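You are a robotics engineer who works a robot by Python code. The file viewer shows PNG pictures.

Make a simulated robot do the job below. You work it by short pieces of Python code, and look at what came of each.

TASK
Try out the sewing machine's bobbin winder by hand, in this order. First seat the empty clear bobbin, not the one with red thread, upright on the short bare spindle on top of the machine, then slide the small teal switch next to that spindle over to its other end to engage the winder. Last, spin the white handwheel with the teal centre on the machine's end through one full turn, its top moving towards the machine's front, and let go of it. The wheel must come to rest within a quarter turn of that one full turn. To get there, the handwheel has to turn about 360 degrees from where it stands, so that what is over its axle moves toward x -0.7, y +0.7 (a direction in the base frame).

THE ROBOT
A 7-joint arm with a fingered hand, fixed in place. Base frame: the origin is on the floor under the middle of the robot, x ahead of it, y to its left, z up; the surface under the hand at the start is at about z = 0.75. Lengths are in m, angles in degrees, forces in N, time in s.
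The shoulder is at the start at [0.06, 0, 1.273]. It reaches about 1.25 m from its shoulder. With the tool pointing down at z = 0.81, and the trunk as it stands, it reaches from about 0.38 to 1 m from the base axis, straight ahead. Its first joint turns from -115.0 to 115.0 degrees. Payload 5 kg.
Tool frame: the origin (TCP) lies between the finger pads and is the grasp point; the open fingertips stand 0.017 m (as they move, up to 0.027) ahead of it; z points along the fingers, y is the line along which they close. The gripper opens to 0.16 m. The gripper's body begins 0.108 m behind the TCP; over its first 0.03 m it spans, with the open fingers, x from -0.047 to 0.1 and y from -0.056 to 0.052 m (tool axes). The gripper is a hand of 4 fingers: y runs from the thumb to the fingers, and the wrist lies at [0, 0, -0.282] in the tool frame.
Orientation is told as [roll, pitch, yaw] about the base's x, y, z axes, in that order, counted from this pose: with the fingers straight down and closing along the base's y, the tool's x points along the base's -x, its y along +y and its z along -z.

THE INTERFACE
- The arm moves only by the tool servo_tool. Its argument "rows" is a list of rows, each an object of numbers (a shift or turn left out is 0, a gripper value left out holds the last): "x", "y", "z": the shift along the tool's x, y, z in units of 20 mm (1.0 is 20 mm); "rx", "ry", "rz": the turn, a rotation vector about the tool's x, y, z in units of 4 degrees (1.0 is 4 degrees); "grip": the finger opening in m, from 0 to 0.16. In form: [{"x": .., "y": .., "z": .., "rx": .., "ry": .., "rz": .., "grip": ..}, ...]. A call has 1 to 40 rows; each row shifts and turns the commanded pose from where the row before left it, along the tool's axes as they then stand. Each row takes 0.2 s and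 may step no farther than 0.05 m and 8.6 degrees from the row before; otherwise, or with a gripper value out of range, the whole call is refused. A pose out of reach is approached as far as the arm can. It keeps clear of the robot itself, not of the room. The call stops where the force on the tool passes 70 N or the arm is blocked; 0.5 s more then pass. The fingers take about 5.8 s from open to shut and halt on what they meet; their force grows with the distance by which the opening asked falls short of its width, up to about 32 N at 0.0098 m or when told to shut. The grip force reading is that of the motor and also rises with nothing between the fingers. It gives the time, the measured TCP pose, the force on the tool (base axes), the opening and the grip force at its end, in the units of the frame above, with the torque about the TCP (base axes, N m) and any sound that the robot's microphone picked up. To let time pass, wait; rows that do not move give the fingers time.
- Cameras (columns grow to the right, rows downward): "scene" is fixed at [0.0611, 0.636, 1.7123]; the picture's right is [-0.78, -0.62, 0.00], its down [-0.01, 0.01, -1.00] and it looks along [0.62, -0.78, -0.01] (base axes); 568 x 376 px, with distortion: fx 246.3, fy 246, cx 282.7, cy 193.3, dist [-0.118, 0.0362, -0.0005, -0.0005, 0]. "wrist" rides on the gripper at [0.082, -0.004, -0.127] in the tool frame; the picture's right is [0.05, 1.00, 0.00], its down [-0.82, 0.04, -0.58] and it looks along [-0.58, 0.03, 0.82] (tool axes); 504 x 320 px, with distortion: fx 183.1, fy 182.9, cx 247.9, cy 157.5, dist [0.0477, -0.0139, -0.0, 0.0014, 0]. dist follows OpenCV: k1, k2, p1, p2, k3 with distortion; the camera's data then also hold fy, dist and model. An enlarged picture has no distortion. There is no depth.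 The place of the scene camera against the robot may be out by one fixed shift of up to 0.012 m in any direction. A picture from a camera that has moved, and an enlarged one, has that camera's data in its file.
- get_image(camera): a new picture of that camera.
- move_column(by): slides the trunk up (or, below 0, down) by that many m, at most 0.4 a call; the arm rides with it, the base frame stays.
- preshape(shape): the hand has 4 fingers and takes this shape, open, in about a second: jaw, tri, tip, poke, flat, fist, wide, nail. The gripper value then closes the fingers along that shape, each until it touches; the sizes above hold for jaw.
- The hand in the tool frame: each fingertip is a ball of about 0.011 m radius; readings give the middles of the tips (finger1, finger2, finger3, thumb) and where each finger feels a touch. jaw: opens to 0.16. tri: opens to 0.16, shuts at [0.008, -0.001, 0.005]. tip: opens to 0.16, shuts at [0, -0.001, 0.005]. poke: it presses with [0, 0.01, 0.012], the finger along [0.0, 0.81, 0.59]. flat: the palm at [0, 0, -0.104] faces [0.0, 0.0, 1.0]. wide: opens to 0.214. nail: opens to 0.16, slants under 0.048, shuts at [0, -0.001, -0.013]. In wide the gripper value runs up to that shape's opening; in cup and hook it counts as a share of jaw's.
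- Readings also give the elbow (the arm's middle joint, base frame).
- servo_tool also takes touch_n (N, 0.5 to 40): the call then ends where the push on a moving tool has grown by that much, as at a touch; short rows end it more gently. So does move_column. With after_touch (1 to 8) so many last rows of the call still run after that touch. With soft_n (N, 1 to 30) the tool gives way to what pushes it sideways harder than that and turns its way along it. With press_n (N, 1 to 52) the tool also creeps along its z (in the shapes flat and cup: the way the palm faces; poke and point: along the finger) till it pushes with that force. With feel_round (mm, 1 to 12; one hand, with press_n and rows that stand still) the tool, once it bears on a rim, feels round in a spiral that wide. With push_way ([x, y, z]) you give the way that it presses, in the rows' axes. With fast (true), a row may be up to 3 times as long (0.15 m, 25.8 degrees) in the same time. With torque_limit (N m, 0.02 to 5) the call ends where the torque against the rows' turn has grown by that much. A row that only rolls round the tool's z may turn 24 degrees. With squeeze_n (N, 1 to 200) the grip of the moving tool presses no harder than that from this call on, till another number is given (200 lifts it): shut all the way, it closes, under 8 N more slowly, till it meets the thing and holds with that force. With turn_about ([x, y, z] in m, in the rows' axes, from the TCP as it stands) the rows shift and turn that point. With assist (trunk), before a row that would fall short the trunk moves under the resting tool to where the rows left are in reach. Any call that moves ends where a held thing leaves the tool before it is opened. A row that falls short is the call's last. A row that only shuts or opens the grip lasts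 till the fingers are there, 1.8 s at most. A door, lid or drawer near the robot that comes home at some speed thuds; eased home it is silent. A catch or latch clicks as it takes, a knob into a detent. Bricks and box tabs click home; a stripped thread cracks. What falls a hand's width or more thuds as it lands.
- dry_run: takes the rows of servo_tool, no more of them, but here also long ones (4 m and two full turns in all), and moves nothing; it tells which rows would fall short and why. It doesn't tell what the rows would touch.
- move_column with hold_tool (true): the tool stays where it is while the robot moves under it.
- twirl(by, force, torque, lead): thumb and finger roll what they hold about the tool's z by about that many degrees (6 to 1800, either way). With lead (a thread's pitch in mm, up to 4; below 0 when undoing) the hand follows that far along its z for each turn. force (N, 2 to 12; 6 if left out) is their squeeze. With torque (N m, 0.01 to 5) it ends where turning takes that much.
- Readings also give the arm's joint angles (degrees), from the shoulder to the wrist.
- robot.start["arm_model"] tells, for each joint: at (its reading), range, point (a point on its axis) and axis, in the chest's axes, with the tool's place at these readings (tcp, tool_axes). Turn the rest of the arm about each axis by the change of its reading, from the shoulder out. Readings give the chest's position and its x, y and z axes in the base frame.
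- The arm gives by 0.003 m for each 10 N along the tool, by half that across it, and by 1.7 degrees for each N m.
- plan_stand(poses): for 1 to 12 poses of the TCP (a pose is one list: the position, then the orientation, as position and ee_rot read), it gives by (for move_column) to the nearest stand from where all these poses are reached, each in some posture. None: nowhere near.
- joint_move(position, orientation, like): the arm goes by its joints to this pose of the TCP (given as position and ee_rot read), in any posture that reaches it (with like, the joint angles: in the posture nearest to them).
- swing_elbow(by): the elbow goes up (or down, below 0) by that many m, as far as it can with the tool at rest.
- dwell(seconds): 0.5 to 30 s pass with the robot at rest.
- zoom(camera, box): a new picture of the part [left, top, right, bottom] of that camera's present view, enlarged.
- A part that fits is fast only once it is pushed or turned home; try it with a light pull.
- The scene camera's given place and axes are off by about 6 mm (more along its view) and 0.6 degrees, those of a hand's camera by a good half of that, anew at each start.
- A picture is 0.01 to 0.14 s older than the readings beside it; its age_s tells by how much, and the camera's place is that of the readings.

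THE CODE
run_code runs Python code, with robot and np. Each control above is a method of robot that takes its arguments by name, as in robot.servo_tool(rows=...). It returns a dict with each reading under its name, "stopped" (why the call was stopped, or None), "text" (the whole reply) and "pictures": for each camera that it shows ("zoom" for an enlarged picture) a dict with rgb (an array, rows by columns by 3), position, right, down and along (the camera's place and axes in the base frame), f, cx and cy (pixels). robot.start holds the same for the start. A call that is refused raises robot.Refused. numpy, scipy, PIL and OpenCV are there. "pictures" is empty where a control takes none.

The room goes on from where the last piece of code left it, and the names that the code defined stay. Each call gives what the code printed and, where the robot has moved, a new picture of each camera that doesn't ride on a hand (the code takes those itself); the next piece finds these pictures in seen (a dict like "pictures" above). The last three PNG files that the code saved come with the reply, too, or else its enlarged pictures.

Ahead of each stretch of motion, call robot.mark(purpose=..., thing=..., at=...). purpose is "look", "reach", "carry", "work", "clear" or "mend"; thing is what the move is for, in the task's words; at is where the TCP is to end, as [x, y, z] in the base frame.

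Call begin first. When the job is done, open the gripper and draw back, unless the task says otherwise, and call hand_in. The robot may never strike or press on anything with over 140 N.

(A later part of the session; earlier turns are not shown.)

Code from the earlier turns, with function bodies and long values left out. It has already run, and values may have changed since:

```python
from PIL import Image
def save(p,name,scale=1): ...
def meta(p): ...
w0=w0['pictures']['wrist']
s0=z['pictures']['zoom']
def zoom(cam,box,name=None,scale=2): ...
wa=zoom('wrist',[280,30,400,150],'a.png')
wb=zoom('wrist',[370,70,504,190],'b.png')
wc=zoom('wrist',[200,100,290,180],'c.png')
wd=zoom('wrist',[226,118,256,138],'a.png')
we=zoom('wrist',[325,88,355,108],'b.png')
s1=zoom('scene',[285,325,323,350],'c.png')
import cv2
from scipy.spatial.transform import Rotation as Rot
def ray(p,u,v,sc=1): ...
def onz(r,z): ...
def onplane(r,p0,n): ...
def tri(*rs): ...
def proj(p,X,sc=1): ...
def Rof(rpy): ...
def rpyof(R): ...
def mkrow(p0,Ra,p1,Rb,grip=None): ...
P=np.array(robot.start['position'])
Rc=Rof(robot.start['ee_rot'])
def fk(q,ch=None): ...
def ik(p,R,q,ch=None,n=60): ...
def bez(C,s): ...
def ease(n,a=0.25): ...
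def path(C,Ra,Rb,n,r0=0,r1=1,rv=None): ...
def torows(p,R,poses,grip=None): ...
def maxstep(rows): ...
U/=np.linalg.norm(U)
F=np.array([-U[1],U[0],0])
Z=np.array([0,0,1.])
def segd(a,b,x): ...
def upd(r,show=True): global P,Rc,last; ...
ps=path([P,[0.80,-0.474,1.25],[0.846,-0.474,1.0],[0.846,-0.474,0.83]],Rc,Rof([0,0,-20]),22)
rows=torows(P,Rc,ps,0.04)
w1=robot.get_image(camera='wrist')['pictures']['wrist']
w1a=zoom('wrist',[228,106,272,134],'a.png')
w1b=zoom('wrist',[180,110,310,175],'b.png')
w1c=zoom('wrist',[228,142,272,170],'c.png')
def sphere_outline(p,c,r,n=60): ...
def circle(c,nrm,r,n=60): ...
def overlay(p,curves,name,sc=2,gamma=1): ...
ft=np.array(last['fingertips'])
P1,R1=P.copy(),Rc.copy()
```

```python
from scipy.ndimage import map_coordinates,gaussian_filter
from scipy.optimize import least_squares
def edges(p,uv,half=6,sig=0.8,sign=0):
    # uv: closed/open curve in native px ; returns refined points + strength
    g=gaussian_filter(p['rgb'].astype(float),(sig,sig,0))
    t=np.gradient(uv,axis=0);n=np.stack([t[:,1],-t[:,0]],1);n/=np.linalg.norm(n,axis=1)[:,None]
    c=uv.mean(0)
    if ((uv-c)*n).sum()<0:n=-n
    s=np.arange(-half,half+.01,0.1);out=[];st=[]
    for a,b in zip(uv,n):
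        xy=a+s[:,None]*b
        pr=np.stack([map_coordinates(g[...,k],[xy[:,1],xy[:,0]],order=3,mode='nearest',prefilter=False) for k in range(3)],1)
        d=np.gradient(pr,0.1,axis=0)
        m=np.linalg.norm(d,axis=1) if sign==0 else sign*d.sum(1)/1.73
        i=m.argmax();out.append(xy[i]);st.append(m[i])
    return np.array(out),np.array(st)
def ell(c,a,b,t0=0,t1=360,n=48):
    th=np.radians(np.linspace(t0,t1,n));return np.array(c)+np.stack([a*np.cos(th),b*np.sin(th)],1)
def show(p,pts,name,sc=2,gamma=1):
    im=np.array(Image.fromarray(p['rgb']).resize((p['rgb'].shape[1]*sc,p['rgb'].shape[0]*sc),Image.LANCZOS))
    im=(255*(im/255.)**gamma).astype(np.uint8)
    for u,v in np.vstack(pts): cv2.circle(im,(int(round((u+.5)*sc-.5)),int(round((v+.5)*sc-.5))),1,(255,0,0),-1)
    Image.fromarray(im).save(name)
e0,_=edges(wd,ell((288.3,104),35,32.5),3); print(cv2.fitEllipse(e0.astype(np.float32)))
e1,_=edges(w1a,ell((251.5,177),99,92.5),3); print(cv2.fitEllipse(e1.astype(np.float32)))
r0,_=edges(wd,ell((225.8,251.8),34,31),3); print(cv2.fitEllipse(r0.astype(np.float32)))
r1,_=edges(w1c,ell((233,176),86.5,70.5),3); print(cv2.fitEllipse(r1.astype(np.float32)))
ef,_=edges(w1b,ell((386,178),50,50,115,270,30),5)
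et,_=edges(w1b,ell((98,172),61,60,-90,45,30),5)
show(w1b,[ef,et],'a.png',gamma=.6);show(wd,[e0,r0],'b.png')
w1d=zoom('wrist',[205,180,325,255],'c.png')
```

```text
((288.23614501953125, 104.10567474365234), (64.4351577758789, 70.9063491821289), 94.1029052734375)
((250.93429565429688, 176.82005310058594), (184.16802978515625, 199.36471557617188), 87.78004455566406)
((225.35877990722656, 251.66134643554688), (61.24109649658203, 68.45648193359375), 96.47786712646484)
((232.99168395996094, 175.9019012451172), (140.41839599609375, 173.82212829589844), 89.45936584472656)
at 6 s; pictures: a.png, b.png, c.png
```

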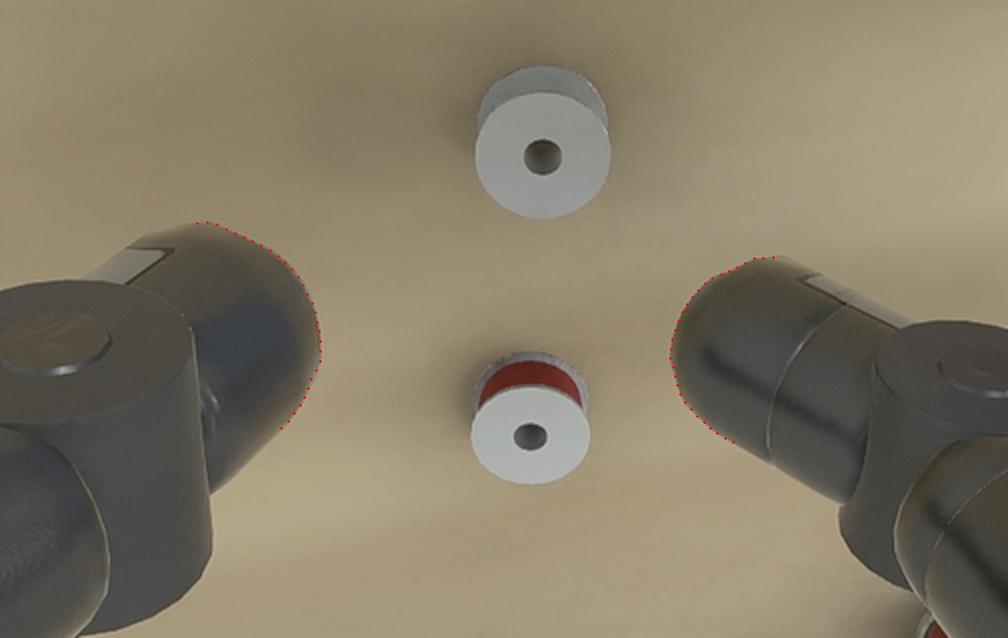

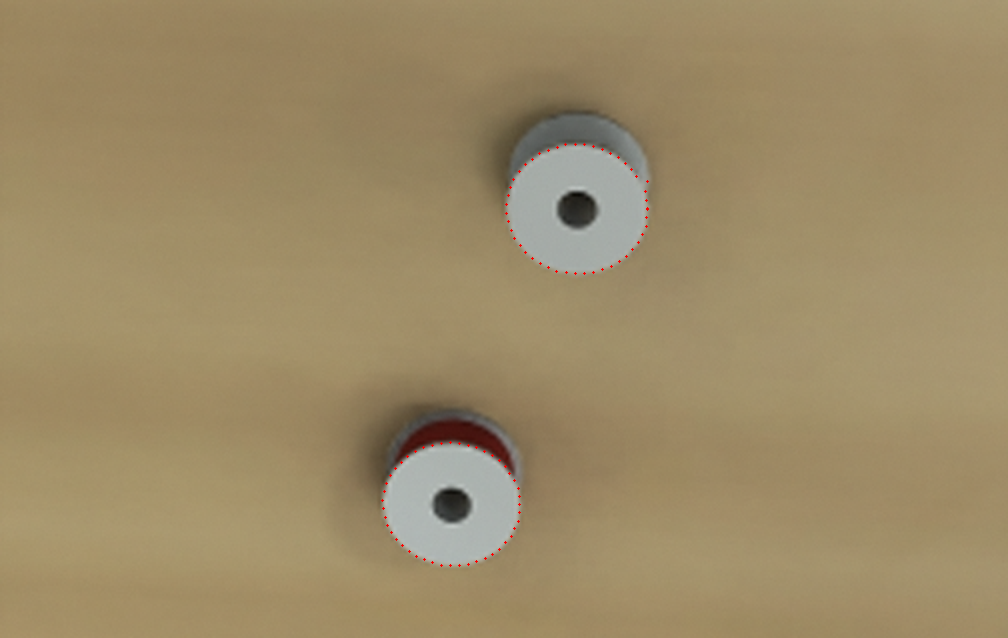

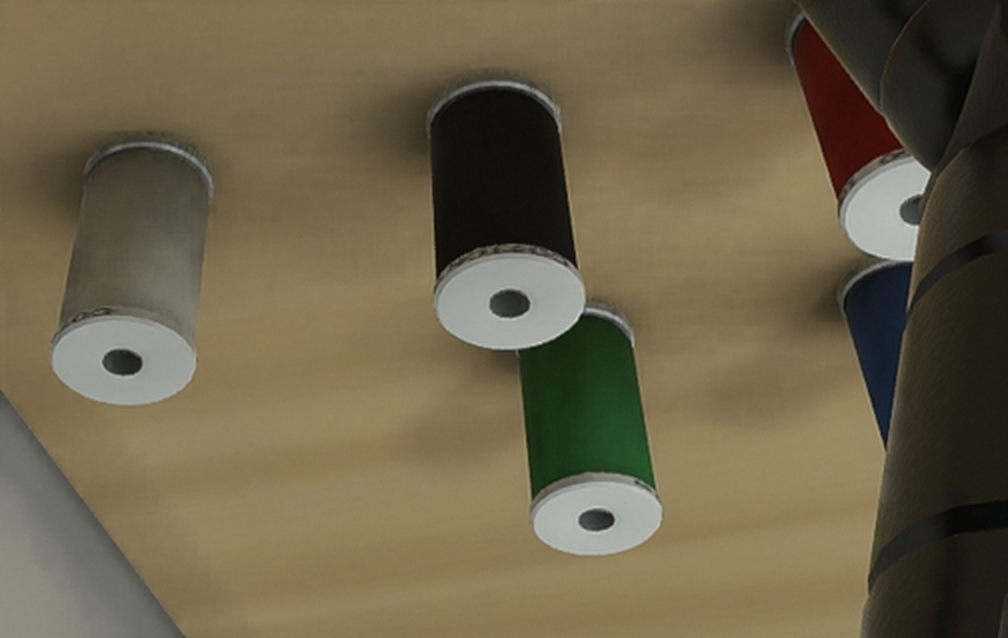

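```python
def cal(p,x):
    M=np.stack([p['right'],p['down'],p['along']],1)
    M2=M@Rot.from_rotvec(x[3:6]).as_matrix()
    q=dict(p);q['position']=np.array(p['position'])+M@x[:3];q['right'],q['down'],q['along']=M2.T
    return q
def rays(p,uv):
    uv=np.atleast_2d(uv)
    d=p['along']+((uv[:,0]-p['cx'])/p['f'])[:,None]*p['right']+((uv[:,1]-p['cy'])/p['f'])[:,None]*p['down']
    return np.array(p['position']),d/np.linalg.norm(d,axis=1)[:,None]
def circ_res(p,uv,c,r,n=Z):
    o,d=rays(p,uv);X=o+d*(((c-o)@n)/(d@n))[:,None]
    return np.linalg.norm(X-c,axis=1)-r
def sph_res(p,uv,c,r):
    o,d=rays(p,uv);return np.linalg.norm(np.cross(c-o,d),axis=1)-r
sp=[((339,404),(122.5,362)),((453.5,414),(509.5,303)),((451,506),(596.5,519.5))]
def res(x):
    cx=x[:6];b=np.r_[x[6:8],x[10]];rb=np.r_[x[8:10],x[10]];r=x[11]
    e_0=np.r_[0,0,0,x[19:22]];e_1=np.r_[0,0,0,x[22:25]]
    A=lambda p:cal(p,cx+e_0);B=lambda p:cal(p,cx+e_1)
    o=[cx[:3]/0.003,cx[3:]/np.radians(.35),x[19:25]/np.radians(.05)]
    o+=[circ_res(A(wd),e0,b,r)/0.0003,circ_res(B(w1a),e1,b,r)/0.0002,circ_res(A(wd),r0,rb,r)/0.0003,circ_res(B(w1c),r1,rb,r)/0.0002]
    o+=[sph_res(cal(w1b,cx),ef,P1+R1@ft[1],0.011)/0.001,sph_res(cal(w1b,cx),et,P1+R1@ft[3],0.013)/0.001]
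    for i,(a,c) in enumerate(sp):
        X=np.r_[x[12+2*i:14+2*i],x[18]]
        o+=[(proj(A(wc),X,2)[0]-a)/1.0,(proj(B(w1d),X,2)[0]-c)/1.0]
    return np.concatenate(o)
x0=np.r_[np.zeros(6),.85,-.474,.9,-.49,.76,.0102,.97,-.56,.975,-.49,1.04,-.49,.8,np.zeros(6)]
s=least_squares(res,x0,x_scale=0.001,loss='soft_l1')
sd=np.sqrt(np.diag(np.linalg.inv(s.jac.T@s.jac)))
print(s.cost,s.x[:3],np.degrees(s.x[3:6]),s.x[6:19],sd[:19])
CX=s.x[:6].copy();BOB=np.r_[s.x[6:8],s.x[10]]
print(R1.T@(BOB-P1))
```

```text
12.423479719535703 [ 0.0031 -0.0009 -0.0004] [-0.3488 -0.2147 -0.0566] [ 0.8535 -0.4744  0.9025 -0.4915  0.7568  0.0102  0.9822 -0.5615  0.986
 -0.4914  1.0569 -0.4915  0.7885] [0.0003 0.0003 0.0014 0.0012 0.0015 0.0043 0.0007 0.0004 0.0008 0.0004
 0.0013 0.     0.0012 0.0007 0.0011 0.0007 0.0012 0.001  0.0014]
[-0.0075  0.005   0.0719]
at 6 s; pictures: none, as the robot has not moved
```

```python
Rg=Rof([0,0,-20])
tgt=np.r_[BOB[:2],0.772]+Rg@[0,0.0005,0]
robot.mark(purpose='reach',thing='empty clear bobbin',at=[float(tgt[0]),float(tgt[1]),0.762])
ps=path([P,tgt+[0,0,0.025],tgt],Rc,Rg,6)
upd(robot.servo_tool(rows=torows(P,Rc,ps,0.033)))
w2=zoom('wrist',[205,125,285,175],'a.png')
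P2,R2,ft2=P.copy(),Rc.copy(),np.array(last['fingertips'])
c2=cal(w2,CX)
overlay(c2,[sphere_outline(c2,P+Rc@ft2[1],0.011),sphere_outline(c2,P+Rc@ft2[3],0.013),circle(BOB,Z,0.0102)],'a.png',gamma=0.6)
print(tgt)
```

```text
t: 7.5
position: [0.8554, -0.4719, 0.772]
ee_rot: [0.1, 0.1, -20.0]
contact_force: [-0.7, 1.2, -0.3]
wrist_torque: [0.0, 0.0, 0.0]
finger_gap: 0.0339
gripper_force: 0.3
shape: tip
fingertips: [[0.0301, 0.1244, -0.0147], [0.0004, 0.0272, 0.0067], [-0.0301, 0.1252, -0.0147], [-0.0004, -0.03, 0.0034]]
joint angles: [33.5, 89.3, 10.9, 29.8, -12.4, 61.6, -97.4]
elbow: [0.4813, -0.2685, 1.238]
joints allow a turn about the tool's z of: [280.0, -80.0]
trunk travel left (down, up): [-0.628, 0.362]
chest position: [-0.0003, -0.001, 1.2719]
chest axes: [[1.0, 0.0, -0.0003], [0.0, 1.0, 0.0002], [0.0003, -0.0002, 1.0]]
[ 0.8537 -0.4739  0.772 ]
at 8 s; pictures: scene, a.png
```

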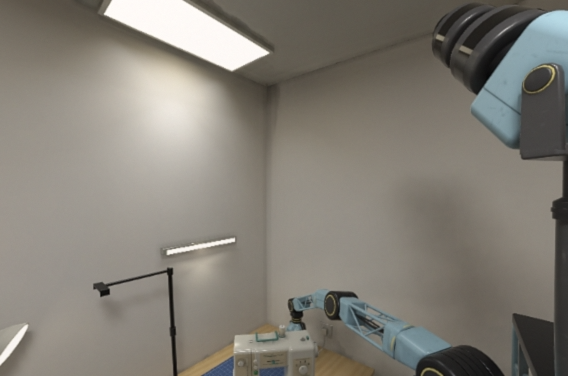

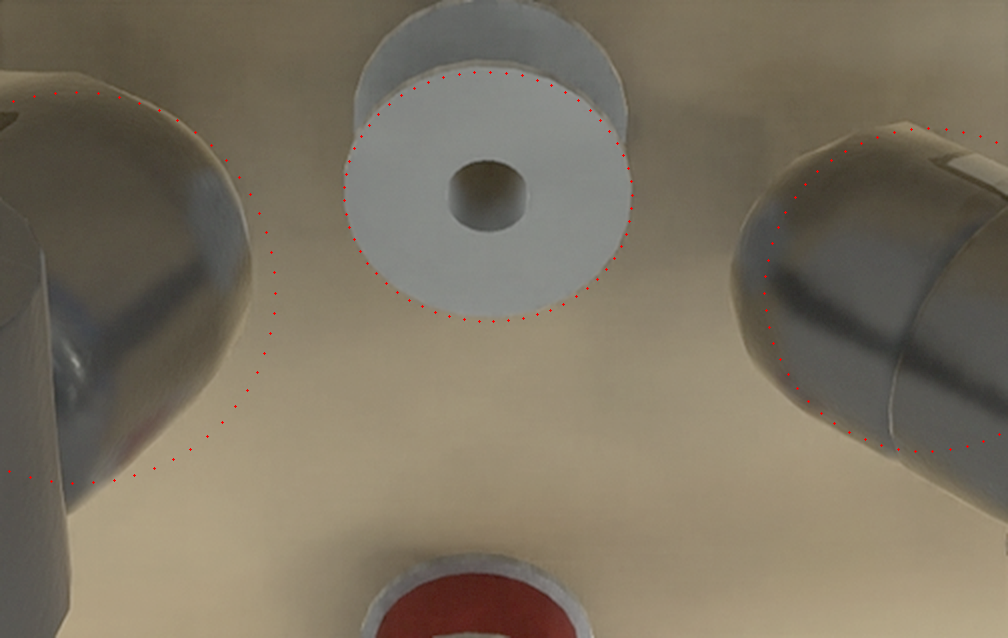

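```python
print(meta(w2))
print(R2.T@(w2['position']-P2),R2.T@w2['along'],R2.T@w2['right'])
print(R1.T@(w1['position']-P1),R1.T@w1['along'],R1.T@w1['right'])
Rs=Rof(robot.start['ee_rot']);print(Rs.T@(w0['position']-np.array(robot.start['position'])),Rs.T@w0['along'],Rs.T@w0['right'])
print(fk(last['joint angles'],last['chest position'])[0],fk([34.8, 81.0, 10.8, 40.2, -12.5, 59.3, -96.6])[0])
w2b=zoom('wrist',[180,110,310,175])
print(meta(w2b))
c2=cal(w2b,CX)
overlay(c2,[sphere_outline(c2,P+Rc@ft2[1],0.011),sphere_outline(c2,P+Rc@ft2[3],0.013),circle(BOB,Z,0.0102)],'a.png',gamma=0.6)
```

```text
{'position': array([ 0.7754, -0.4489,  0.8992]), 'right': array([ 0.2938,  0.9559, -0.0007]), 'down': array([ 0.7807, -0.2395,  0.5772]), 'along': array([ 0.5516, -0.1701, -0.8166]), 'f': 1156.3, 'cx': 270.3, 'cy': 206.8, 'age_s': 0.049}
[ 0.0833 -0.0055 -0.1271] [-0.5779  0.0274  0.8156] [0.0509 0.9987 0.0025]
[ 0.0825 -0.0042 -0.1275] [-0.5771  0.0297  0.8161] [ 0.0513  0.9987 -0.    ]
[ 0.0825 -0.0031 -0.1281] [-0.5737  0.0272  0.8187] [0.0493 0.9988 0.0016]
[ 0.8537 -0.4731  0.7712] [ 0.8449 -0.477   0.8295]
{'position': array([ 0.7754, -0.4489,  0.8992]), 'right': array([ 0.2938,  0.9559, -0.0007]), 'down': array([ 0.7807, -0.2395,  0.5772]), 'along': array([ 0.5516, -0.1701, -0.8166]), 'f': 714.0, 'cx': 263.5, 'cy': 217.6, 'age_s': 0.049}
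at 8 s; pictures: a.png
```

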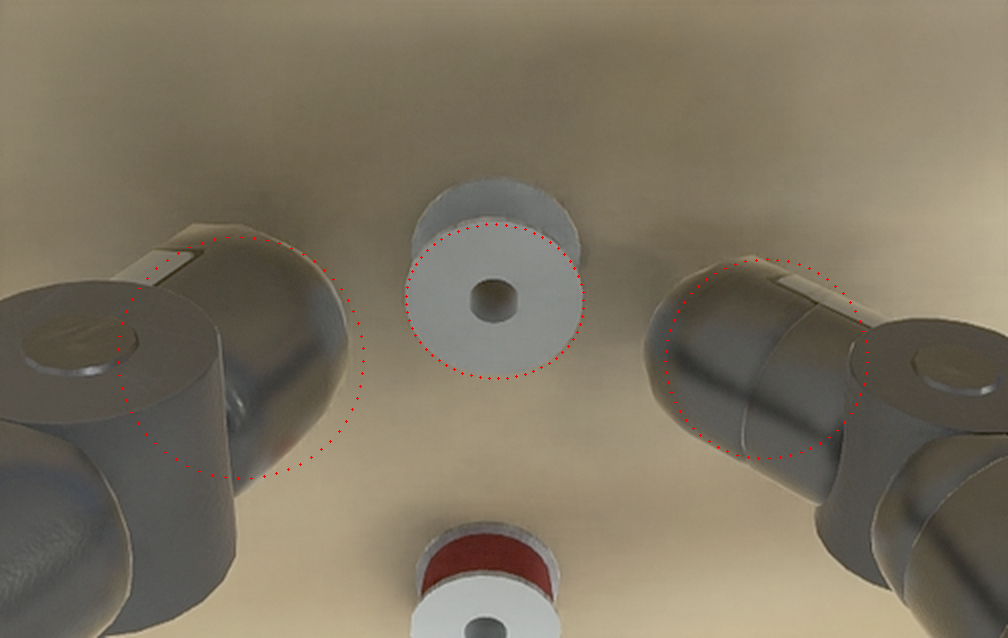

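```python
def Mof(p):
    M=np.stack([p['right'],p['down'],p['along']],1);u,_,vt=np.linalg.svd(M);return u@vt
Mct=Rot.from_matrix([Rs.T@Mof(w0),R1.T@Mof(w1),R2.T@Mof(w2)]).mean().as_matrix()
pct=np.array([0.0824,-0.0042,-0.1274])
def toolpose(p):
    R=Mof(p)@Mct.T;return np.array(p['position'])-R@pct,R
for p in (w0,w1,w2):
    a,b=toolpose(p);print(a,rpyof(b))
e2,_=edges(w2,ell((243.8,96.5),72,63),3); print(cv2.fitEllipse(e2.astype(np.float32)))
ef2,_=edges(w2b,ell((372,178),50,50,115,270,30),5)
et2,_=edges(w2b,ell((112,172),61,60,-80,45,30),5)
T1=toolpose(w1);T2=toolpose(w2)
f1=ft.copy();f2=ft2.copy();f1[[1,3],0]=0;f2[[1,3],0]=0
def res(x):
    cx=x[:6];b=np.r_[x[6:8],x[10]];rb=np.r_[x[8:10],x[10]];r=x[11]
    A=lambda p:cal(p,cx+np.r_[x[19:22],0,0,0]);B=lambda p:cal(p,cx+np.r_[x[22:25],0,0,0]);C=lambda p:cal(p,cx)
    o=[cx[:3]/0.003,cx[3:]/np.radians(.35),x[19:25]/0.0005]
    o+=[circ_res(A(wd),e0,b,r)/0.0003,circ_res(B(w1a),e1,b,r)/0.0002,circ_res(A(wd),r0,rb,r)/0.0003,circ_res(B(w1c),r1,rb,r)/0.0002,circ_res(C(w2),e2,b,r)/0.0002]
    o+=[sph_res(C(w1b),ef,T1[0]+T1[1]@f1[1],0.011)/0.001,sph_res(C(w1b),et,T1[0]+T1[1]@f1[3],0.013)/0.001]
    o+=[sph_res(C(w2b),ef2,T2[0]+T2[1]@f2[1],0.011)/0.001,sph_res(C(w2b),et2,T2[0]+T2[1]@f2[3],0.013)/0.001]
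    for i,(a,c) in enumerate(sp):
        X=np.r_[x[12+2*i:14+2*i],x[18]]
        o+=[(proj(A(wc),X,2)[0]-a)/1.0,(proj(B(w1d),X,2)[0]-c)/1.0]
    return np.concatenate(o)
s=least_squares(res,x0,x_scale=0.001,loss='soft_l1')
sd=np.sqrt(np.diag(np.linalg.inv(s.jac.T@s.jac)))
print(s.cost,s.x[:3],np.degrees(s.x[3:6]),s.x[6:],sd[:19],s.x[11]*2000)
CX=s.x[:6].copy();BOB=np.r_[s.x[6:8],s.x[10]];RB=s.x[11]
print(T2[1].T@(BOB-T2[0]))
c2=cal(w2b,CX)
overlay(c2,[sphere_outline(c2,T2[0]+T2[1]@f2[1],0.011),sphere_outline(c2,T2[0]+T2[1]@f2[3],0.013),circle(BOB,Z,RB),circle(BOB-0.0117*Z,Z,RB)],'a.png',gamma=0.6)
```

```text
[ 0.5682 -0.4671  1.4071] [0.0813 0.08   0.0317]
[ 0.8449 -0.4762  0.8289] [ -0.0179  -0.1629 -20.0544]
[ 0.8543 -0.473   0.7718] [  0.0365  -0.017  -19.9771]
((243.19264221191406, 95.4137191772461), (125.00005340576172, 144.4087371826172), 93.24567413330078)
17.829086443509386 [ 0.0035 -0.0008 -0.0006] [-0.3337 -0.2033 -0.1414] [ 0.8534 -0.474   0.9024 -0.491   0.7568  0.0102  0.9823 -0.5609  0.9859
 -0.4908  1.0568 -0.4908  0.7884 -0.0001  0.0001  0.     -0.     -0.0003
 -0.    ] [0.0002 0.0002 0.0011 0.0007 0.0011 0.0038 0.0006 0.0003 0.0007 0.0003
 0.0011 0.     0.0011 0.0007 0.001  0.0006 0.0012 0.0009 0.0012] 20.435243551848895
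[ 0.0006 -0.0012  0.015 ]
at 8 s; pictures: a.png
```

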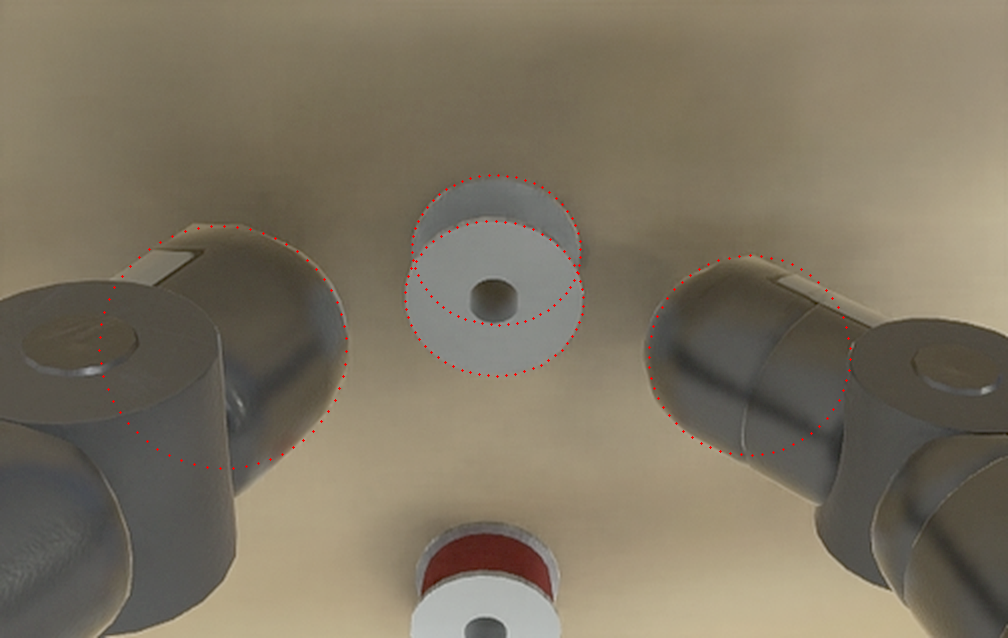

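```python
rows=[dict(x=0.02,y=-0.03,z=0.2,rx=-0.2),dict(x=0.01,y=-0.015,z=0.125,rx=-0.15)]+[dict(z=0.05)]*6
upd(robot.servo_tool(rows=rows,touch_n=1.5))
print(last['stopped'])
def look(name='a.png',box=[205,135,285,185],extra=[],gamma=.6):
    p=zoom('wrist',box);T=toolpose(p);c=cal(p,CX);f=np.array(last['fingertips'])
    overlay(c,[sphere_outline(c,T[0]+T[1]@f[1],0.011),sphere_outline(c,T[0]+T[1]@f[3],0.013)]+extra,name,gamma=gamma)
    print('tool',T[0],rpyof(T[1]))
    return p,c,T
w3,c3,T3=look(extra=[circle(BOB,Z,RB)])
print(T3[1].T@(BOB-T3[0]))
```

```text
t: 8.6
position: [0.8525, -0.4745, 0.7694]
ee_rot: [0.8, 0.0, -20.1]
contact_force: [-0.4, 0.4, 1.9]
wrist_torque: [0.01, -0.02, -0.01]
finger_gap: 0.0326
gripper_force: 0.1
shape: tip
fingertips: [[0.0301, 0.1244, -0.0147], [0.0004, 0.0272, 0.0067], [-0.0301, 0.1252, -0.0147], [0.0, -0.0296, 0.0041]]
touch: [-, -, -, [-0.0004, -0.0336, 0.0195]]
joint angles: [33.9, 89.9, 11.4, 28.8, -12.0, 62.0, -98.1]
elbow: [0.4769, -0.2741, 1.2299]
joints allow a turn about the tool's z of: [280.0, -80.0]
trunk travel left (down, up): [-0.628, 0.362]
chest position: [-0.0008, -0.0009, 1.2719]
chest axes: [[1.0, 0.0, 0.0001], [0.0, 1.0, 0.0], [-0.0001, 0.0, 1.0]]
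stopped in row 3: the force on the tool changed by as much as was asked; the commanded pose now lies on the row's line, as far along as the tool got
stopped in row 3: the force on the tool changed by as much as was asked; the commanded pose now lies on the row's line, as far along as the tool got
tool [ 0.8535 -0.4757  0.7684] [  0.9697   0.0415 -20.0379]
[0.0007 0.0014 0.0116]
at 9 s; pictures: scene, a.png
```

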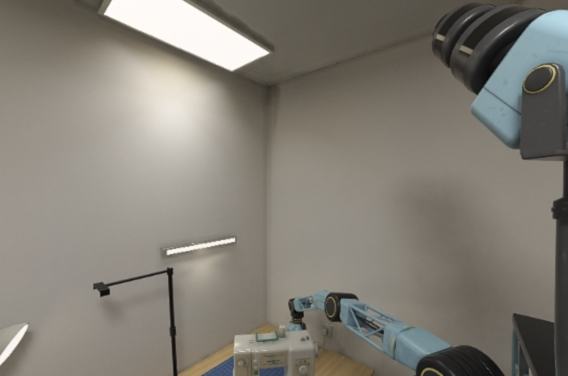

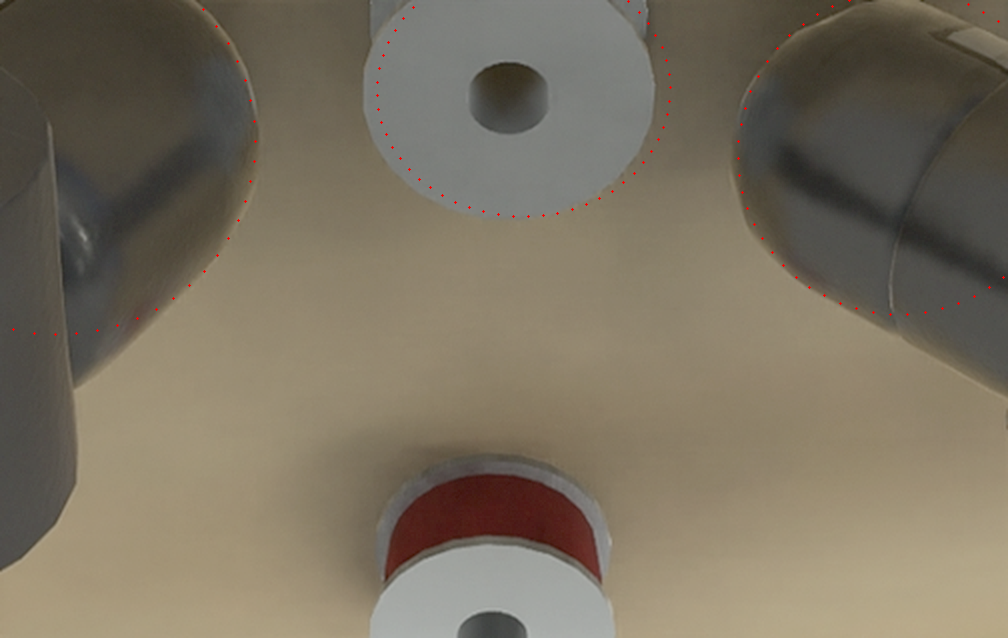

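```python
T0=toolpose(w0);f0=np.array([[0.03,0.0903,0.007],[0,0.0906,0.007],[-0.03,0.0903,0.0067],[0,-0.0928,0.0038]])
RR=[.011,.011,.011,.013]
c0=cal(w0,CX)
overlay(c0,[sphere_outline(c0,T0[0]+T0[1]@f0[i],RR[i]) for i in range(4)],'t.png',sc=8,gamma=.6)
im=Image.open('t.png');a=im.crop((90*8,115*8,170*8,185*8));b=im.crop((310*8,95*8,400*8,195*8))
o=Image.new('RGB',(a.width+b.width,b.height));o.paste(a,(0,0));o.paste(b,(a.width,0));o.save('a.png')
c0=cal(wb,CX)
overlay(c0,[sphere_outline(c0,T0[0]+T0[1]@f0[i],RR[i]) for i in range(3)],'b.png',gamma=.6)
w3,c3,T3=look('c.png',box=[190,115,300,180],extra=[circle(BOB,Z,RB)])
```

```text
tool [ 0.8535 -0.4757  0.7684] [  0.9697   0.0415 -20.0379]
at 9 s; pictures: a.png, b.png, c.png
```

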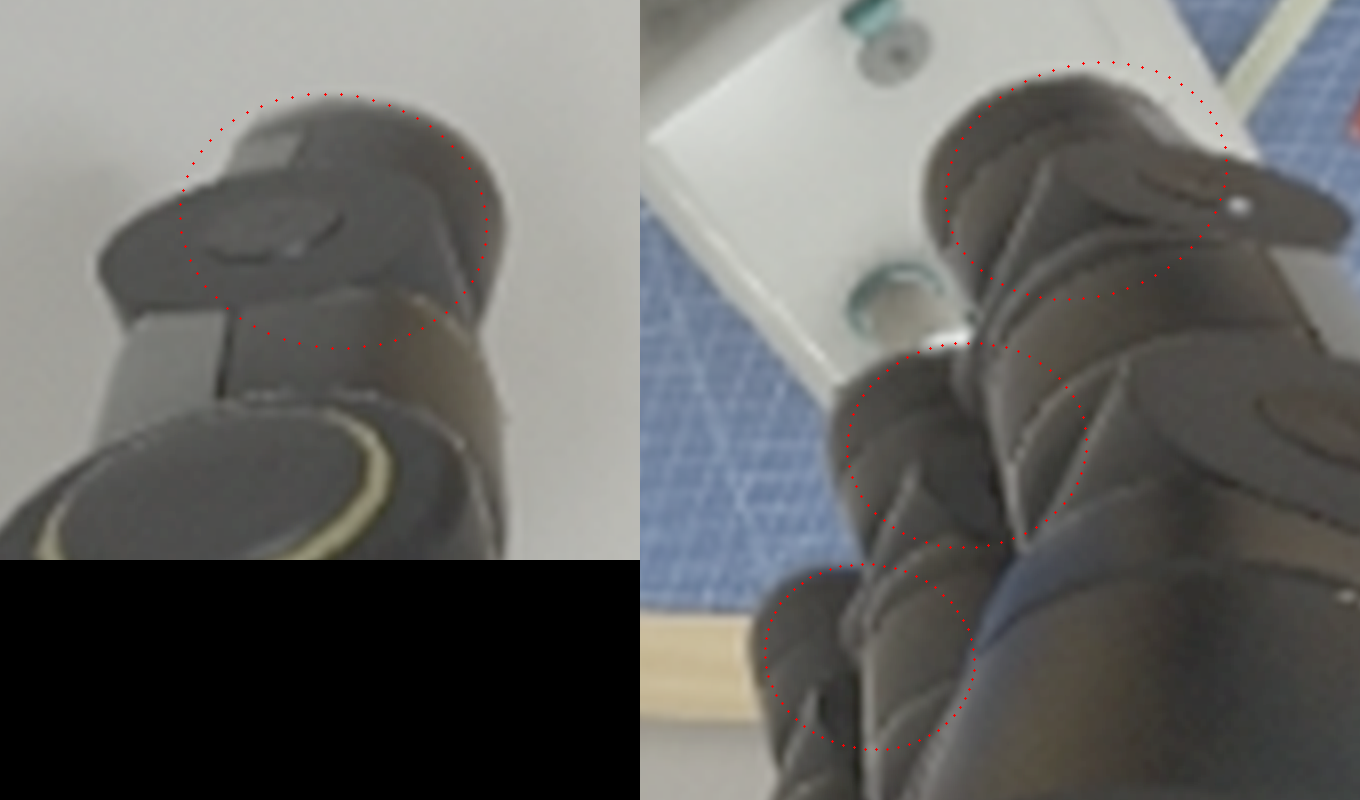

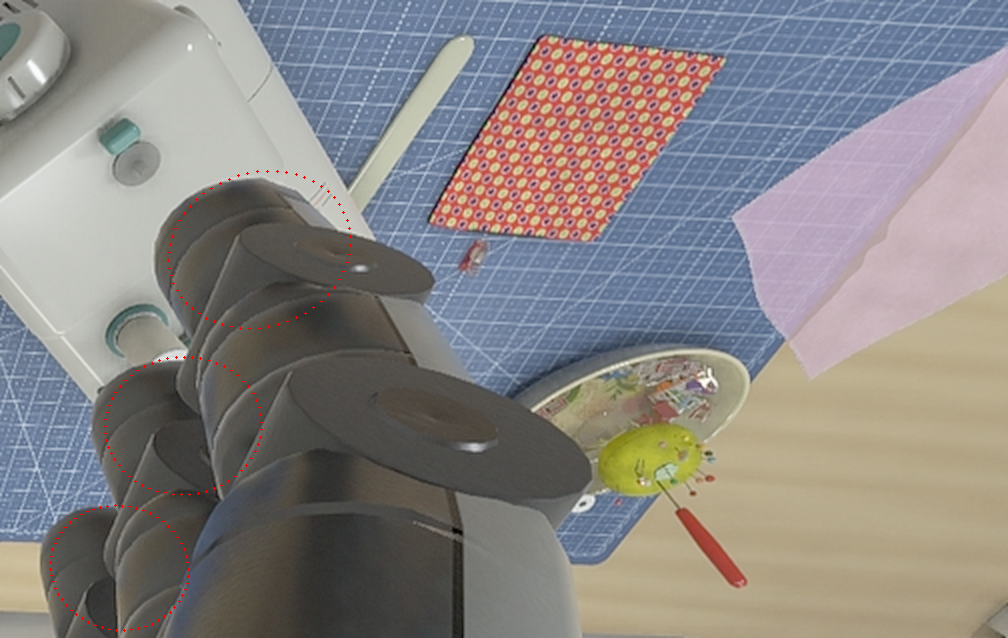

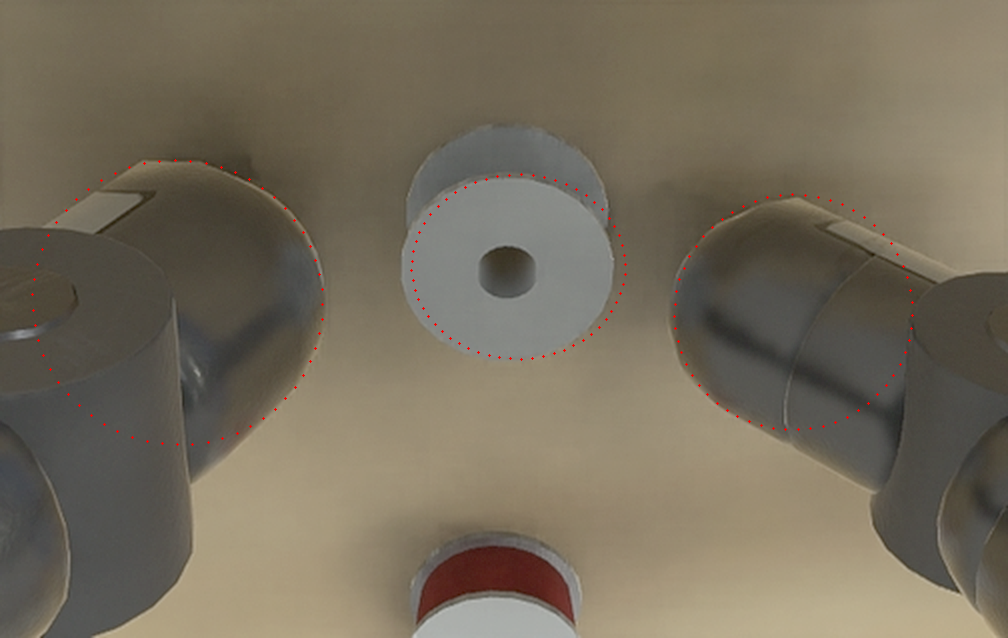

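```python
e3,_=edges(w3,ell((253.5,133.5),53,45.5),3); print(cv2.fitEllipse(e3.astype(np.float32)))
# open finger inner edges
eo1,_=edges(wb,ell((118,128),41,38,160,215,8),3)
eo2,_=edges(wb,ell((80,212),34,33,160,215,8),3)
eo3,_=edges(wb,ell((51,282),31,29,160,215,8),3)
eot,_=edges(w0,ell((135,142),17.7,15,-40,15,8),2,sig=.5)
K0=np.array([[w0['f'],0,w0['cx']],[0,w0['fy'],w0['cy']],[0,0,1]])
un=cv2.undistortPoints(eot[:,None],K0,np.array(w0['dist']))[:,0];eot_u=un*w0['f']+[w0['cx'],w0['cy']]
HB=0.0115
def res(x,touch=True,opn=True):
    cx=x[:6];b=np.r_[x[6:8],x[10]];rb=np.r_[x[8:10],x[10]];r=x[11]
    N=x[19:43].reshape(4,6)
    V=lambda p,i:cal(p,cx+N[i]);C=lambda p:cal(p,cx)
    o=[cx[:3]/0.003,cx[3:]/np.radians(.35),(N[:,:3]/0.0006).ravel(),(N[:,3:]/np.radians(.08)).ravel()]
    o+=[circ_res(V(wd,0),e0,b,r)/0.0004,circ_res(V(w1a,1),e1,b,r)/0.0002,circ_res(V(wd,0),r0,rb,r)/0.0004,circ_res(V(w1c,1),r1,rb,r)/0.0002,circ_res(V(w2,2),e2,b,r)/0.0002,circ_res(V(w3,3),e3,b,r)/0.0002]
    o+=[sph_res(C(w1b),ef,T1[0]+T1[1]@f1[1],0.011)/0.002,sph_res(C(w1b),et,T1[0]+T1[1]@f1[3],0.013)/0.002]
    o+=[sph_res(C(w2b),ef2,T2[0]+T2[1]@f2[1],0.011)/0.002,sph_res(C(w2b),et2,T2[0]+T2[1]@f2[3],0.013)/0.002]
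    if opn:
        for i,e in enumerate((eo1,eo2,eo3)): o+=[sph_res(C(wb),e,T0[0]+T0[1]@f0[i],0.011)/0.002]
        o+=[sph_res(C(w0),eot_u,T0[0]+T0[1]@f0[3],0.013)/0.0012]
    if touch:
        bt=T3[1].T@(b-T3[0]-Mof(w3)@N[3,:3]); o+=[[(bt[2]+HB-0.0201)/0.0007]]
    for i,(a,c) in enumerate(sp):
        X=np.r_[x[12+2*i:14+2*i],x[18]]
        o+=[(proj(V(wc,0),X,2)[0]-a)/1.0,(proj(V(w1d,1),X,2)[0]-c)/1.0]
    return np.concatenate(o)
x0=np.r_[np.zeros(6),.85,-.474,.9,-.49,.76,.0102,.97,-.56,.975,-.49,1.04,-.49,.8,np.zeros(24)]
for t,o_ in ((True,False),(False,True),(True,True)):
    s=least_squares(res,x0,x_scale=0.001,loss='soft_l1',args=(t,o_))
    print(s.cost,s.x[:3],np.degrees(s.x[3:6]),s.x[6:11],s.x[11]*2000)
    CX=s.x[:6].copy();BOB=np.r_[s.x[6:8],s.x[10]];RB=s.x[11]
    b=least_squares(lambda b:circ_res(cal(w3,CX),e3,b,RB)*1e4,BOB,loss='soft_l1').x
    print('  in tool',T3[1].T@(b-T3[0]))
```

```text
((252.99691772460938, 133.87774658203125), (91.7128677368164, 106.54764556884766), 91.04619598388672)
18.9638390762526 [ 0.0035 -0.0006 -0.0034] [-0.3414 -0.1762 -0.0816] [ 0.852  -0.4737  0.901  -0.4908  0.7595] 20.404710225450064
  in tool [0.0017 0.0003 0.0095]
19.728701798376353 [ 0.0035 -0.0005 -0.0044] [-0.3353 -0.1556 -0.1185] [ 0.8517 -0.4735  0.9007 -0.4906  0.76  ] 20.436275718464746
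  in tool [0.0021 0.0004 0.0089]
19.730551685124997 [ 0.0035 -0.0005 -0.0044] [-0.336  -0.1555 -0.1173] [ 0.8517 -0.4735  0.9007 -0.4906  0.76  ] 20.4343404205215
  in tool [0.0021 0.0004 0.0089]
at 9 s; pictures: none, as the robot has not moved
```

```python
rows=[dict(x=0.07,y=0.02,z=-0.03),dict(x=0.035,y=0.01,z=0.01),dict(grip=0.0),dict(grip=0.0)]
upd(robot.servo_tool(rows=rows,squeeze_n=5))
def fitbob(p,c,T,guess_tool,half=8):
    b=T[0]+T[1]@np.array(guess_tool)
    for h in (half,3):
        e,_=edges(p,proj(c,circle(b,Z,RB,48)),h,sign=-1)
        s=least_squares(lambda b:circ_res(c,e,b,RB)*1e4,b,loss='cauchy',x_scale=0.001);b=s.x
    s2=least_squares(lambda x:circ_res(c,e,x[:3],RB,n=np.r_[x[3:],1]/np.linalg.norm(np.r_[x[3:],1]))*1e4,np.r_[b,0,0],loss='cauchy',x_scale=0.001)
    n=np.r_[s2.x[3:],1];n/=np.linalg.norm(n)
    print('bobbin top in tool',T[1].T@(b-T[0]),'cost',round(s.cost,1),'| free',T[1].T@(s2.x[:3]-T[0]),'normal(tool)',T[1].T@n,'tilt base deg',np.degrees(s2.x[3:]),round(s2.cost,1))
    return e,b,s2.x[:3],n
w4,c4,T4=look('a.png',box=[205,122,285,172])
e4,b4,_,_=fitbob(w4,c4,T4,[0,0,0.0089])
show(w4,[e4],'b.png',gamma=.6)
```

```text
t: 10.9
position: [0.8509, -0.4735, 0.7702]
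ee_rot: [1.3, 0.0, -20.1]
contact_force: [-0.8, -1.3, 1.9]
mean force: [-0.34, -0.84, 2.65]
wrist_torque: [-0.09, 0.02, -0.01]
finger_gap: 0.0154
gripper_force: 4.8
shape: tip
fingertips: [[0.0293, 0.1106, -0.0031], [0.0005, 0.0176, 0.0058], [-0.0302, 0.1108, -0.0032], [-0.0005, -0.0199, 0.0042]]
touch: [-, [-0.0016, 0.01, 0.0072], -, [-0.0002, -0.0134, 0.0116]]
joint angles: [34.2, 89.3, 11.5, 30.2, -11.8, 61.4, -98.2]
elbow: [0.4775, -0.2749, 1.2371]
joints allow a turn about the tool's z of: [280.0, -80.0]
trunk travel left (down, up): [-0.628, 0.362]
chest position: [-0.0007, -0.001, 1.2719]
chest axes: [[1.0, 0.0, 0.0], [0.0, 1.0, 0.0001], [0.0, -0.0001, 1.0]]
tool [ 0.8519 -0.4734  0.7684] [  1.4312   0.0065 -20.0403]
bobbin top in tool [ 0.0002 -0.      0.009 ] cost 28.7 | free [ 0.0003 -0.      0.0088] normal(tool) [-0.0021  0.0374 -0.9993] tilt base deg [0.3623 0.6252] 28.1
at 11 s; pictures: scene, a.png, b.png
```

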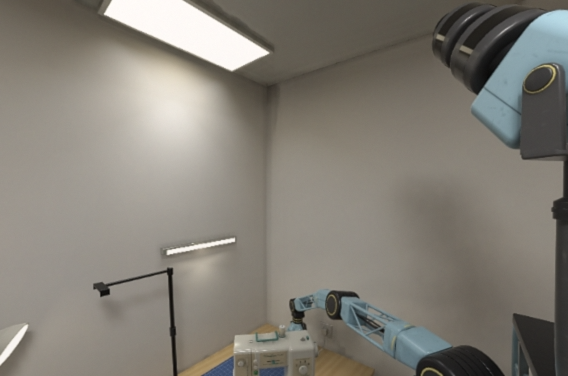

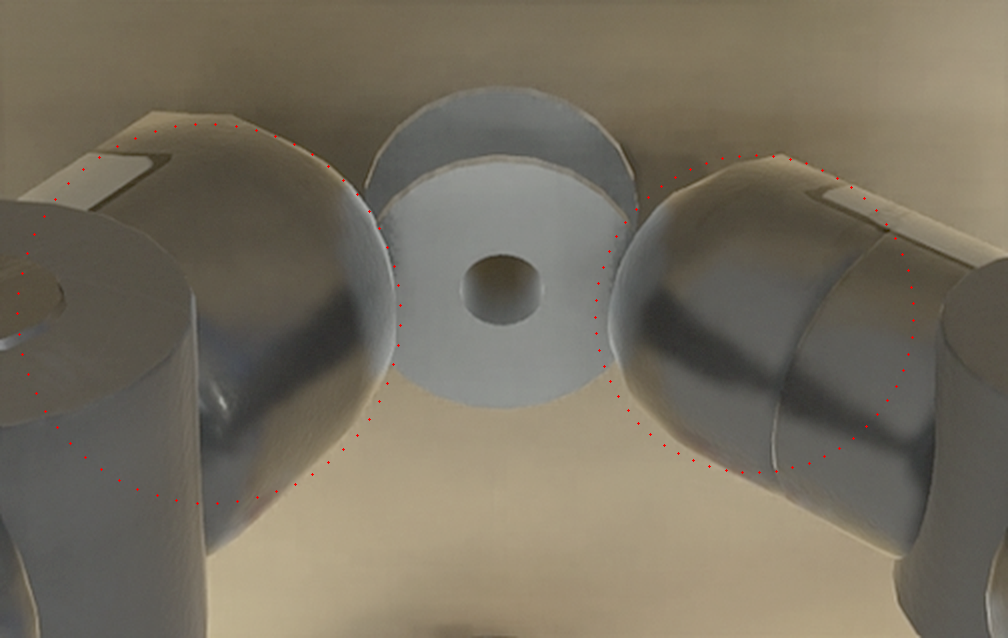

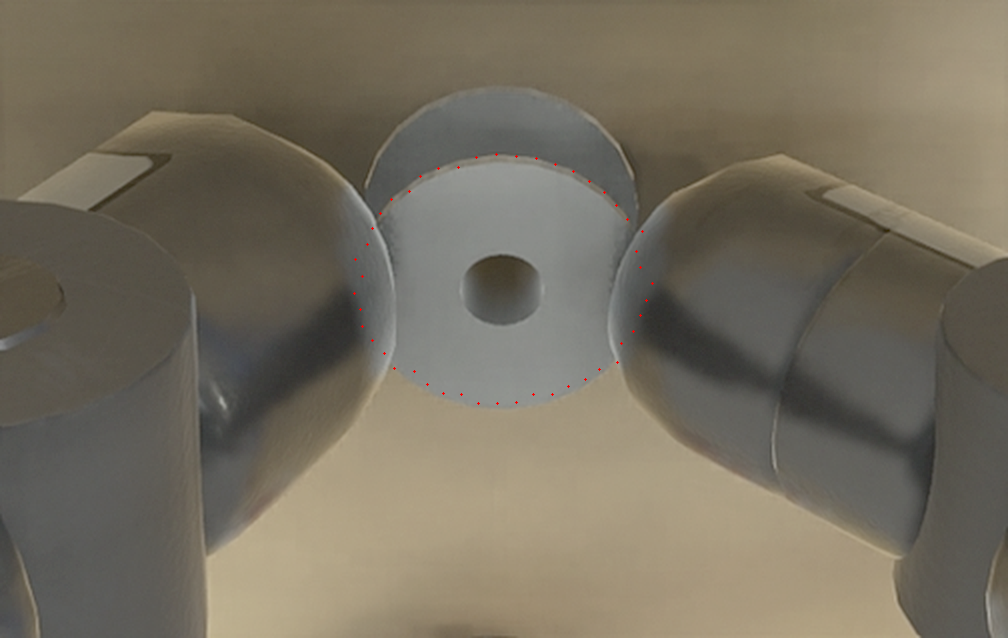

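```python
robot.mark(purpose='carry',thing='empty clear bobbin',at=[0.632,-0.221,1.078])
up=T4[1].T@Z
rows=[dict(zip('xyz',map(float,up*d/0.02))) for d in (0.002,0.004,0.004)]
upd(robot.servo_tool(rows=rows))
w5,c5,T5=look('a.png',box=[205,122,285,172])
import time; time.sleep(1.5)
w5b,c5b,T5b=look('b.png',box=[205,122,285,172])
```

```text
t: 11.9
position: [0.8529, -0.4723, 0.7774]
ee_rot: [1.4, 0.1, -20.1]
contact_force: [-0.1, -0.2, -0.6]
wrist_torque: [0.02, -0.01, 0.0]
finger_gap: 0.0154
gripper_force: 4.8
shape: tip
fingertips: [[0.0298, 0.101, 0.0007], [0.0005, 0.0176, 0.0058], [-0.0294, 0.1009, 0.0021], [-0.0005, -0.0199, 0.0042]]
touch: [-, [-0.0011, 0.0103, 0.0081], -, [0.0009, -0.01, 0.0079]]
joint angles: [34.3, 88.2, 11.6, 31.3, -11.7, 61.4, -98.0]
elbow: [0.4766, -0.2752, 1.2478]
joints allow a turn about the tool's z of: [280.0, -80.0]
trunk travel left (down, up): [-0.628, 0.362]
chest position: [-0.0006, -0.001, 1.2719]
chest axes: [[1.0, 0.0001, -0.0001], [-0.0001, 1.0, 0.0001], [0.0001, -0.0001, 1.0]]
tool [ 0.8515 -0.4719  0.7785] [  1.4923   0.1404 -20.0022]
tool [ 0.8515 -0.4719  0.7785] [  1.4923   0.1404 -20.0022]
at 12 s; pictures: scene, a.png, b.png
```

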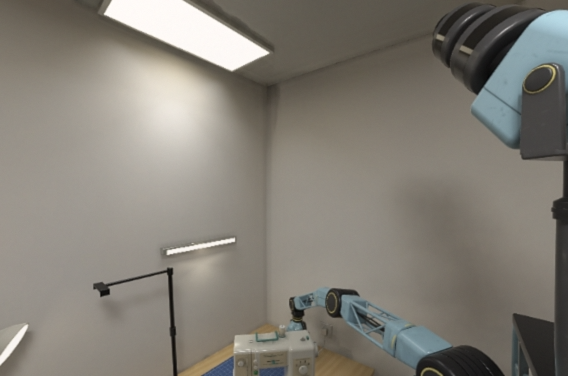

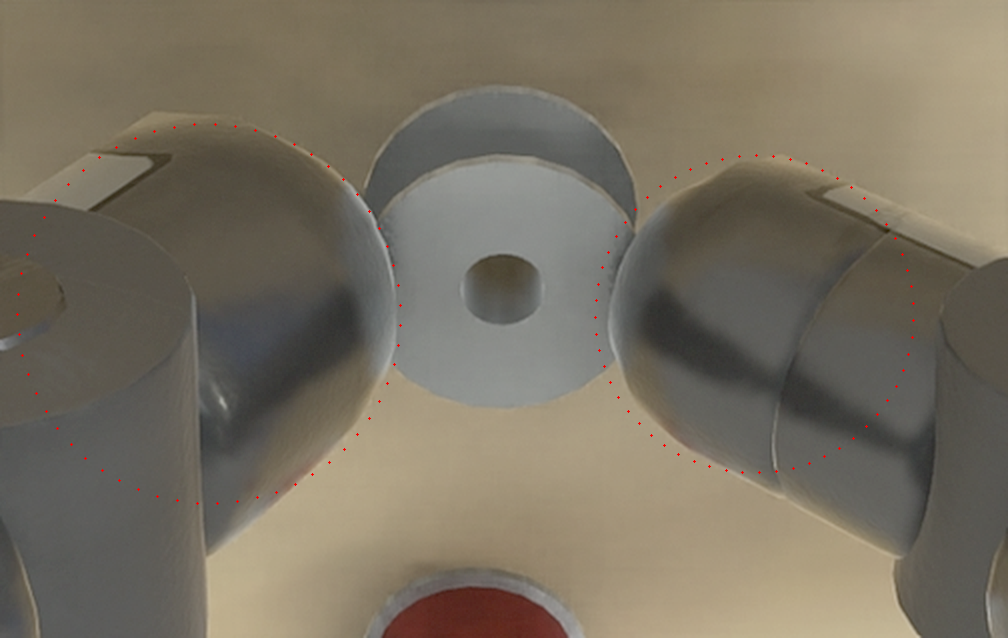

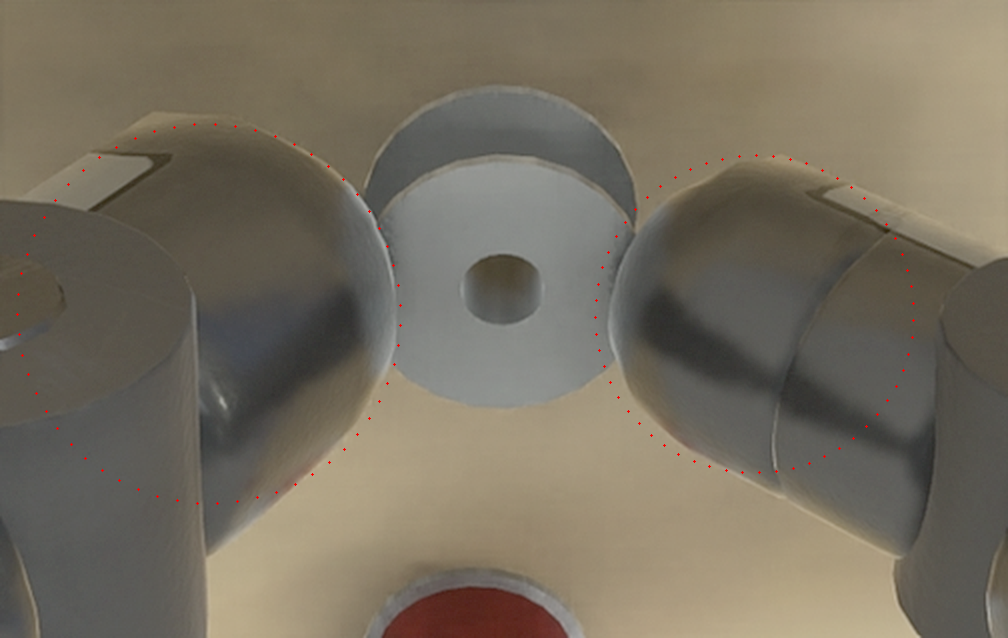

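```python
SP=tri(ray(cal(we,CX),628,478,2),ray(s1,531,352,2));print(SP);SP=SP[0]
print('disc',tri(ray(cal(we,CX),567,430,2),ray(s1,532,430,2)))
spool=tri(ray(cal(wa,CX),520,546,2),ray(s0,318,171));print(spool);spool=spool[0]
print('spool top',onplane(ray(s0,317,118),spool,F),(spool-SP)@U,(spool-SP)@F)
hd=[onz(ray(s0,u,v),1.062) for u,v in [(295,187),(290,150),(203,195)]];print([((h-SP)@U,(h-SP)@F) for h in hd])
HP=np.array([[0,0,.012,.012],[0,.02,.006,.014],[0,-.02,.004,.016],[.03,.125,-.01,.014],[-.03,.125,-.01,.014],[.03,.09,.006,.014],[-.03,.09,.006,.014],[.03,.05,.006,.014],[.03,.09,-.05,.02],[-.03,.09,-.05,.02],[0,-.065,-.04,.02],[0,.065,-.04,.02],[.09,0,-.13,.025],[0,0,-.13,.06]])
def clear(p,R):
    X=p+HP[:,:3]@R.T;r=HP[:,3]
    L=np.stack([(X-SP)@U,(X-SP)@F,X[:,2]],1)
    def box(lo,hi): return (np.linalg.norm(np.maximum(0,np.maximum(np.array(lo)-L,L-np.array(hi))),axis=1)-r).min()
    su,sf=(spool-SP)@U,(spool-SP)@F
    return np.array([box([-.04,-.082,.75],[.33,.06,1.056]),box([su-.016,sf-.016,1.05],[su+.016,sf+.016,1.125]),(X[:,1]+.62-r).min()])
Rtilt=Rot.from_euler('z',20.0,degrees=True).as_matrix()@T5[1]
Rtilt=Rof([1.4,0,0])
Rp=Rof([1.4,0,-132.9])
goal=np.r_[SP[:2],1.135]
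ps=path([T5[0],T5[0]+[0,0,0.25],[0.83,-0.45,1.22],goal+[0.03,-0.03,0.08],goal],Rof([1.4,0,-20]),Rp,28,r0=0.1,r1=0.97)
for p,R in ps[::2]: print(p,clear(p,R))
rows=torows(T5[0],Rof([1.4,0,-20]),ps);print(maxstep(rows));print(robot.dry_run(rows=rows)['text'])
```

```text
(array([ 0.6309, -0.2186,  1.0716]), [0.0011974326523217858, 0.0011974326523220321])
disc (array([ 0.6309, -0.2185,  1.0593]), [0.0014390460575011508, 0.0014390460575011467])
(array([ 0.7207, -0.1864,  1.0577]), [0.001992336817163512, 0.001992336817163886])
spool top [ 0.7203 -0.1868  1.1093] 0.08463770431365472 -0.043987724275596836
[(np.float64(0.11007763158549584), np.float64(-0.013196518706377775)), (np.float64(0.1075684503462729), np.float64(-0.07312634512332017)), (np.float64(0.19818431508276899), np.float64(-0.014326513263061036))]
[ 0.8515 -0.4719  0.7816] [0.1486 0.2514 0.0661]
[ 0.8514 -0.4718  0.8057] [0.1485 0.24   0.0662]
[ 0.8506 -0.471   0.8492] [0.1462 0.2217 0.0676]
[ 0.8482 -0.4683  0.9032] [0.135  0.195  0.0759]
[ 0.8432 -0.4627  0.9587] [0.1281 0.1763 0.0896]
[ 0.8344 -0.4527  1.013 ] [0.1379 0.1574 0.1055]
[ 0.8206 -0.4368  1.0647] [0.1595 0.1481 0.1219]
[ 0.8003 -0.4132  1.1111] [0.151  0.1491 0.1461]
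[ 0.773  -0.3815  1.148 ] [0.1314 0.1549 0.1784]
[ 0.7401 -0.3432  1.1716] [0.1133 0.1213 0.2112]
[ 0.7041 -0.3015  1.1804] [0.1039 0.0895 0.2309]
[ 0.669  -0.261   1.1738] [0.0938 0.0555 0.2527]
[ 0.6432 -0.2317  1.1552] [0.0752 0.0328 0.2695]
[ 0.632  -0.2197  1.1377] [0.0577 0.0256 0.2795]
(np.float64(0.027975684356139008), np.float64(5.659056611292988))
every row is in reach
fingertips at the last pose, as now bent (base frame): [[0.726, -0.266, 1.137], [0.645, -0.231, 1.13], [0.685, -0.31, 1.137], [0.617, -0.205, 1.131]]
at 12 s; pictures: scene
```

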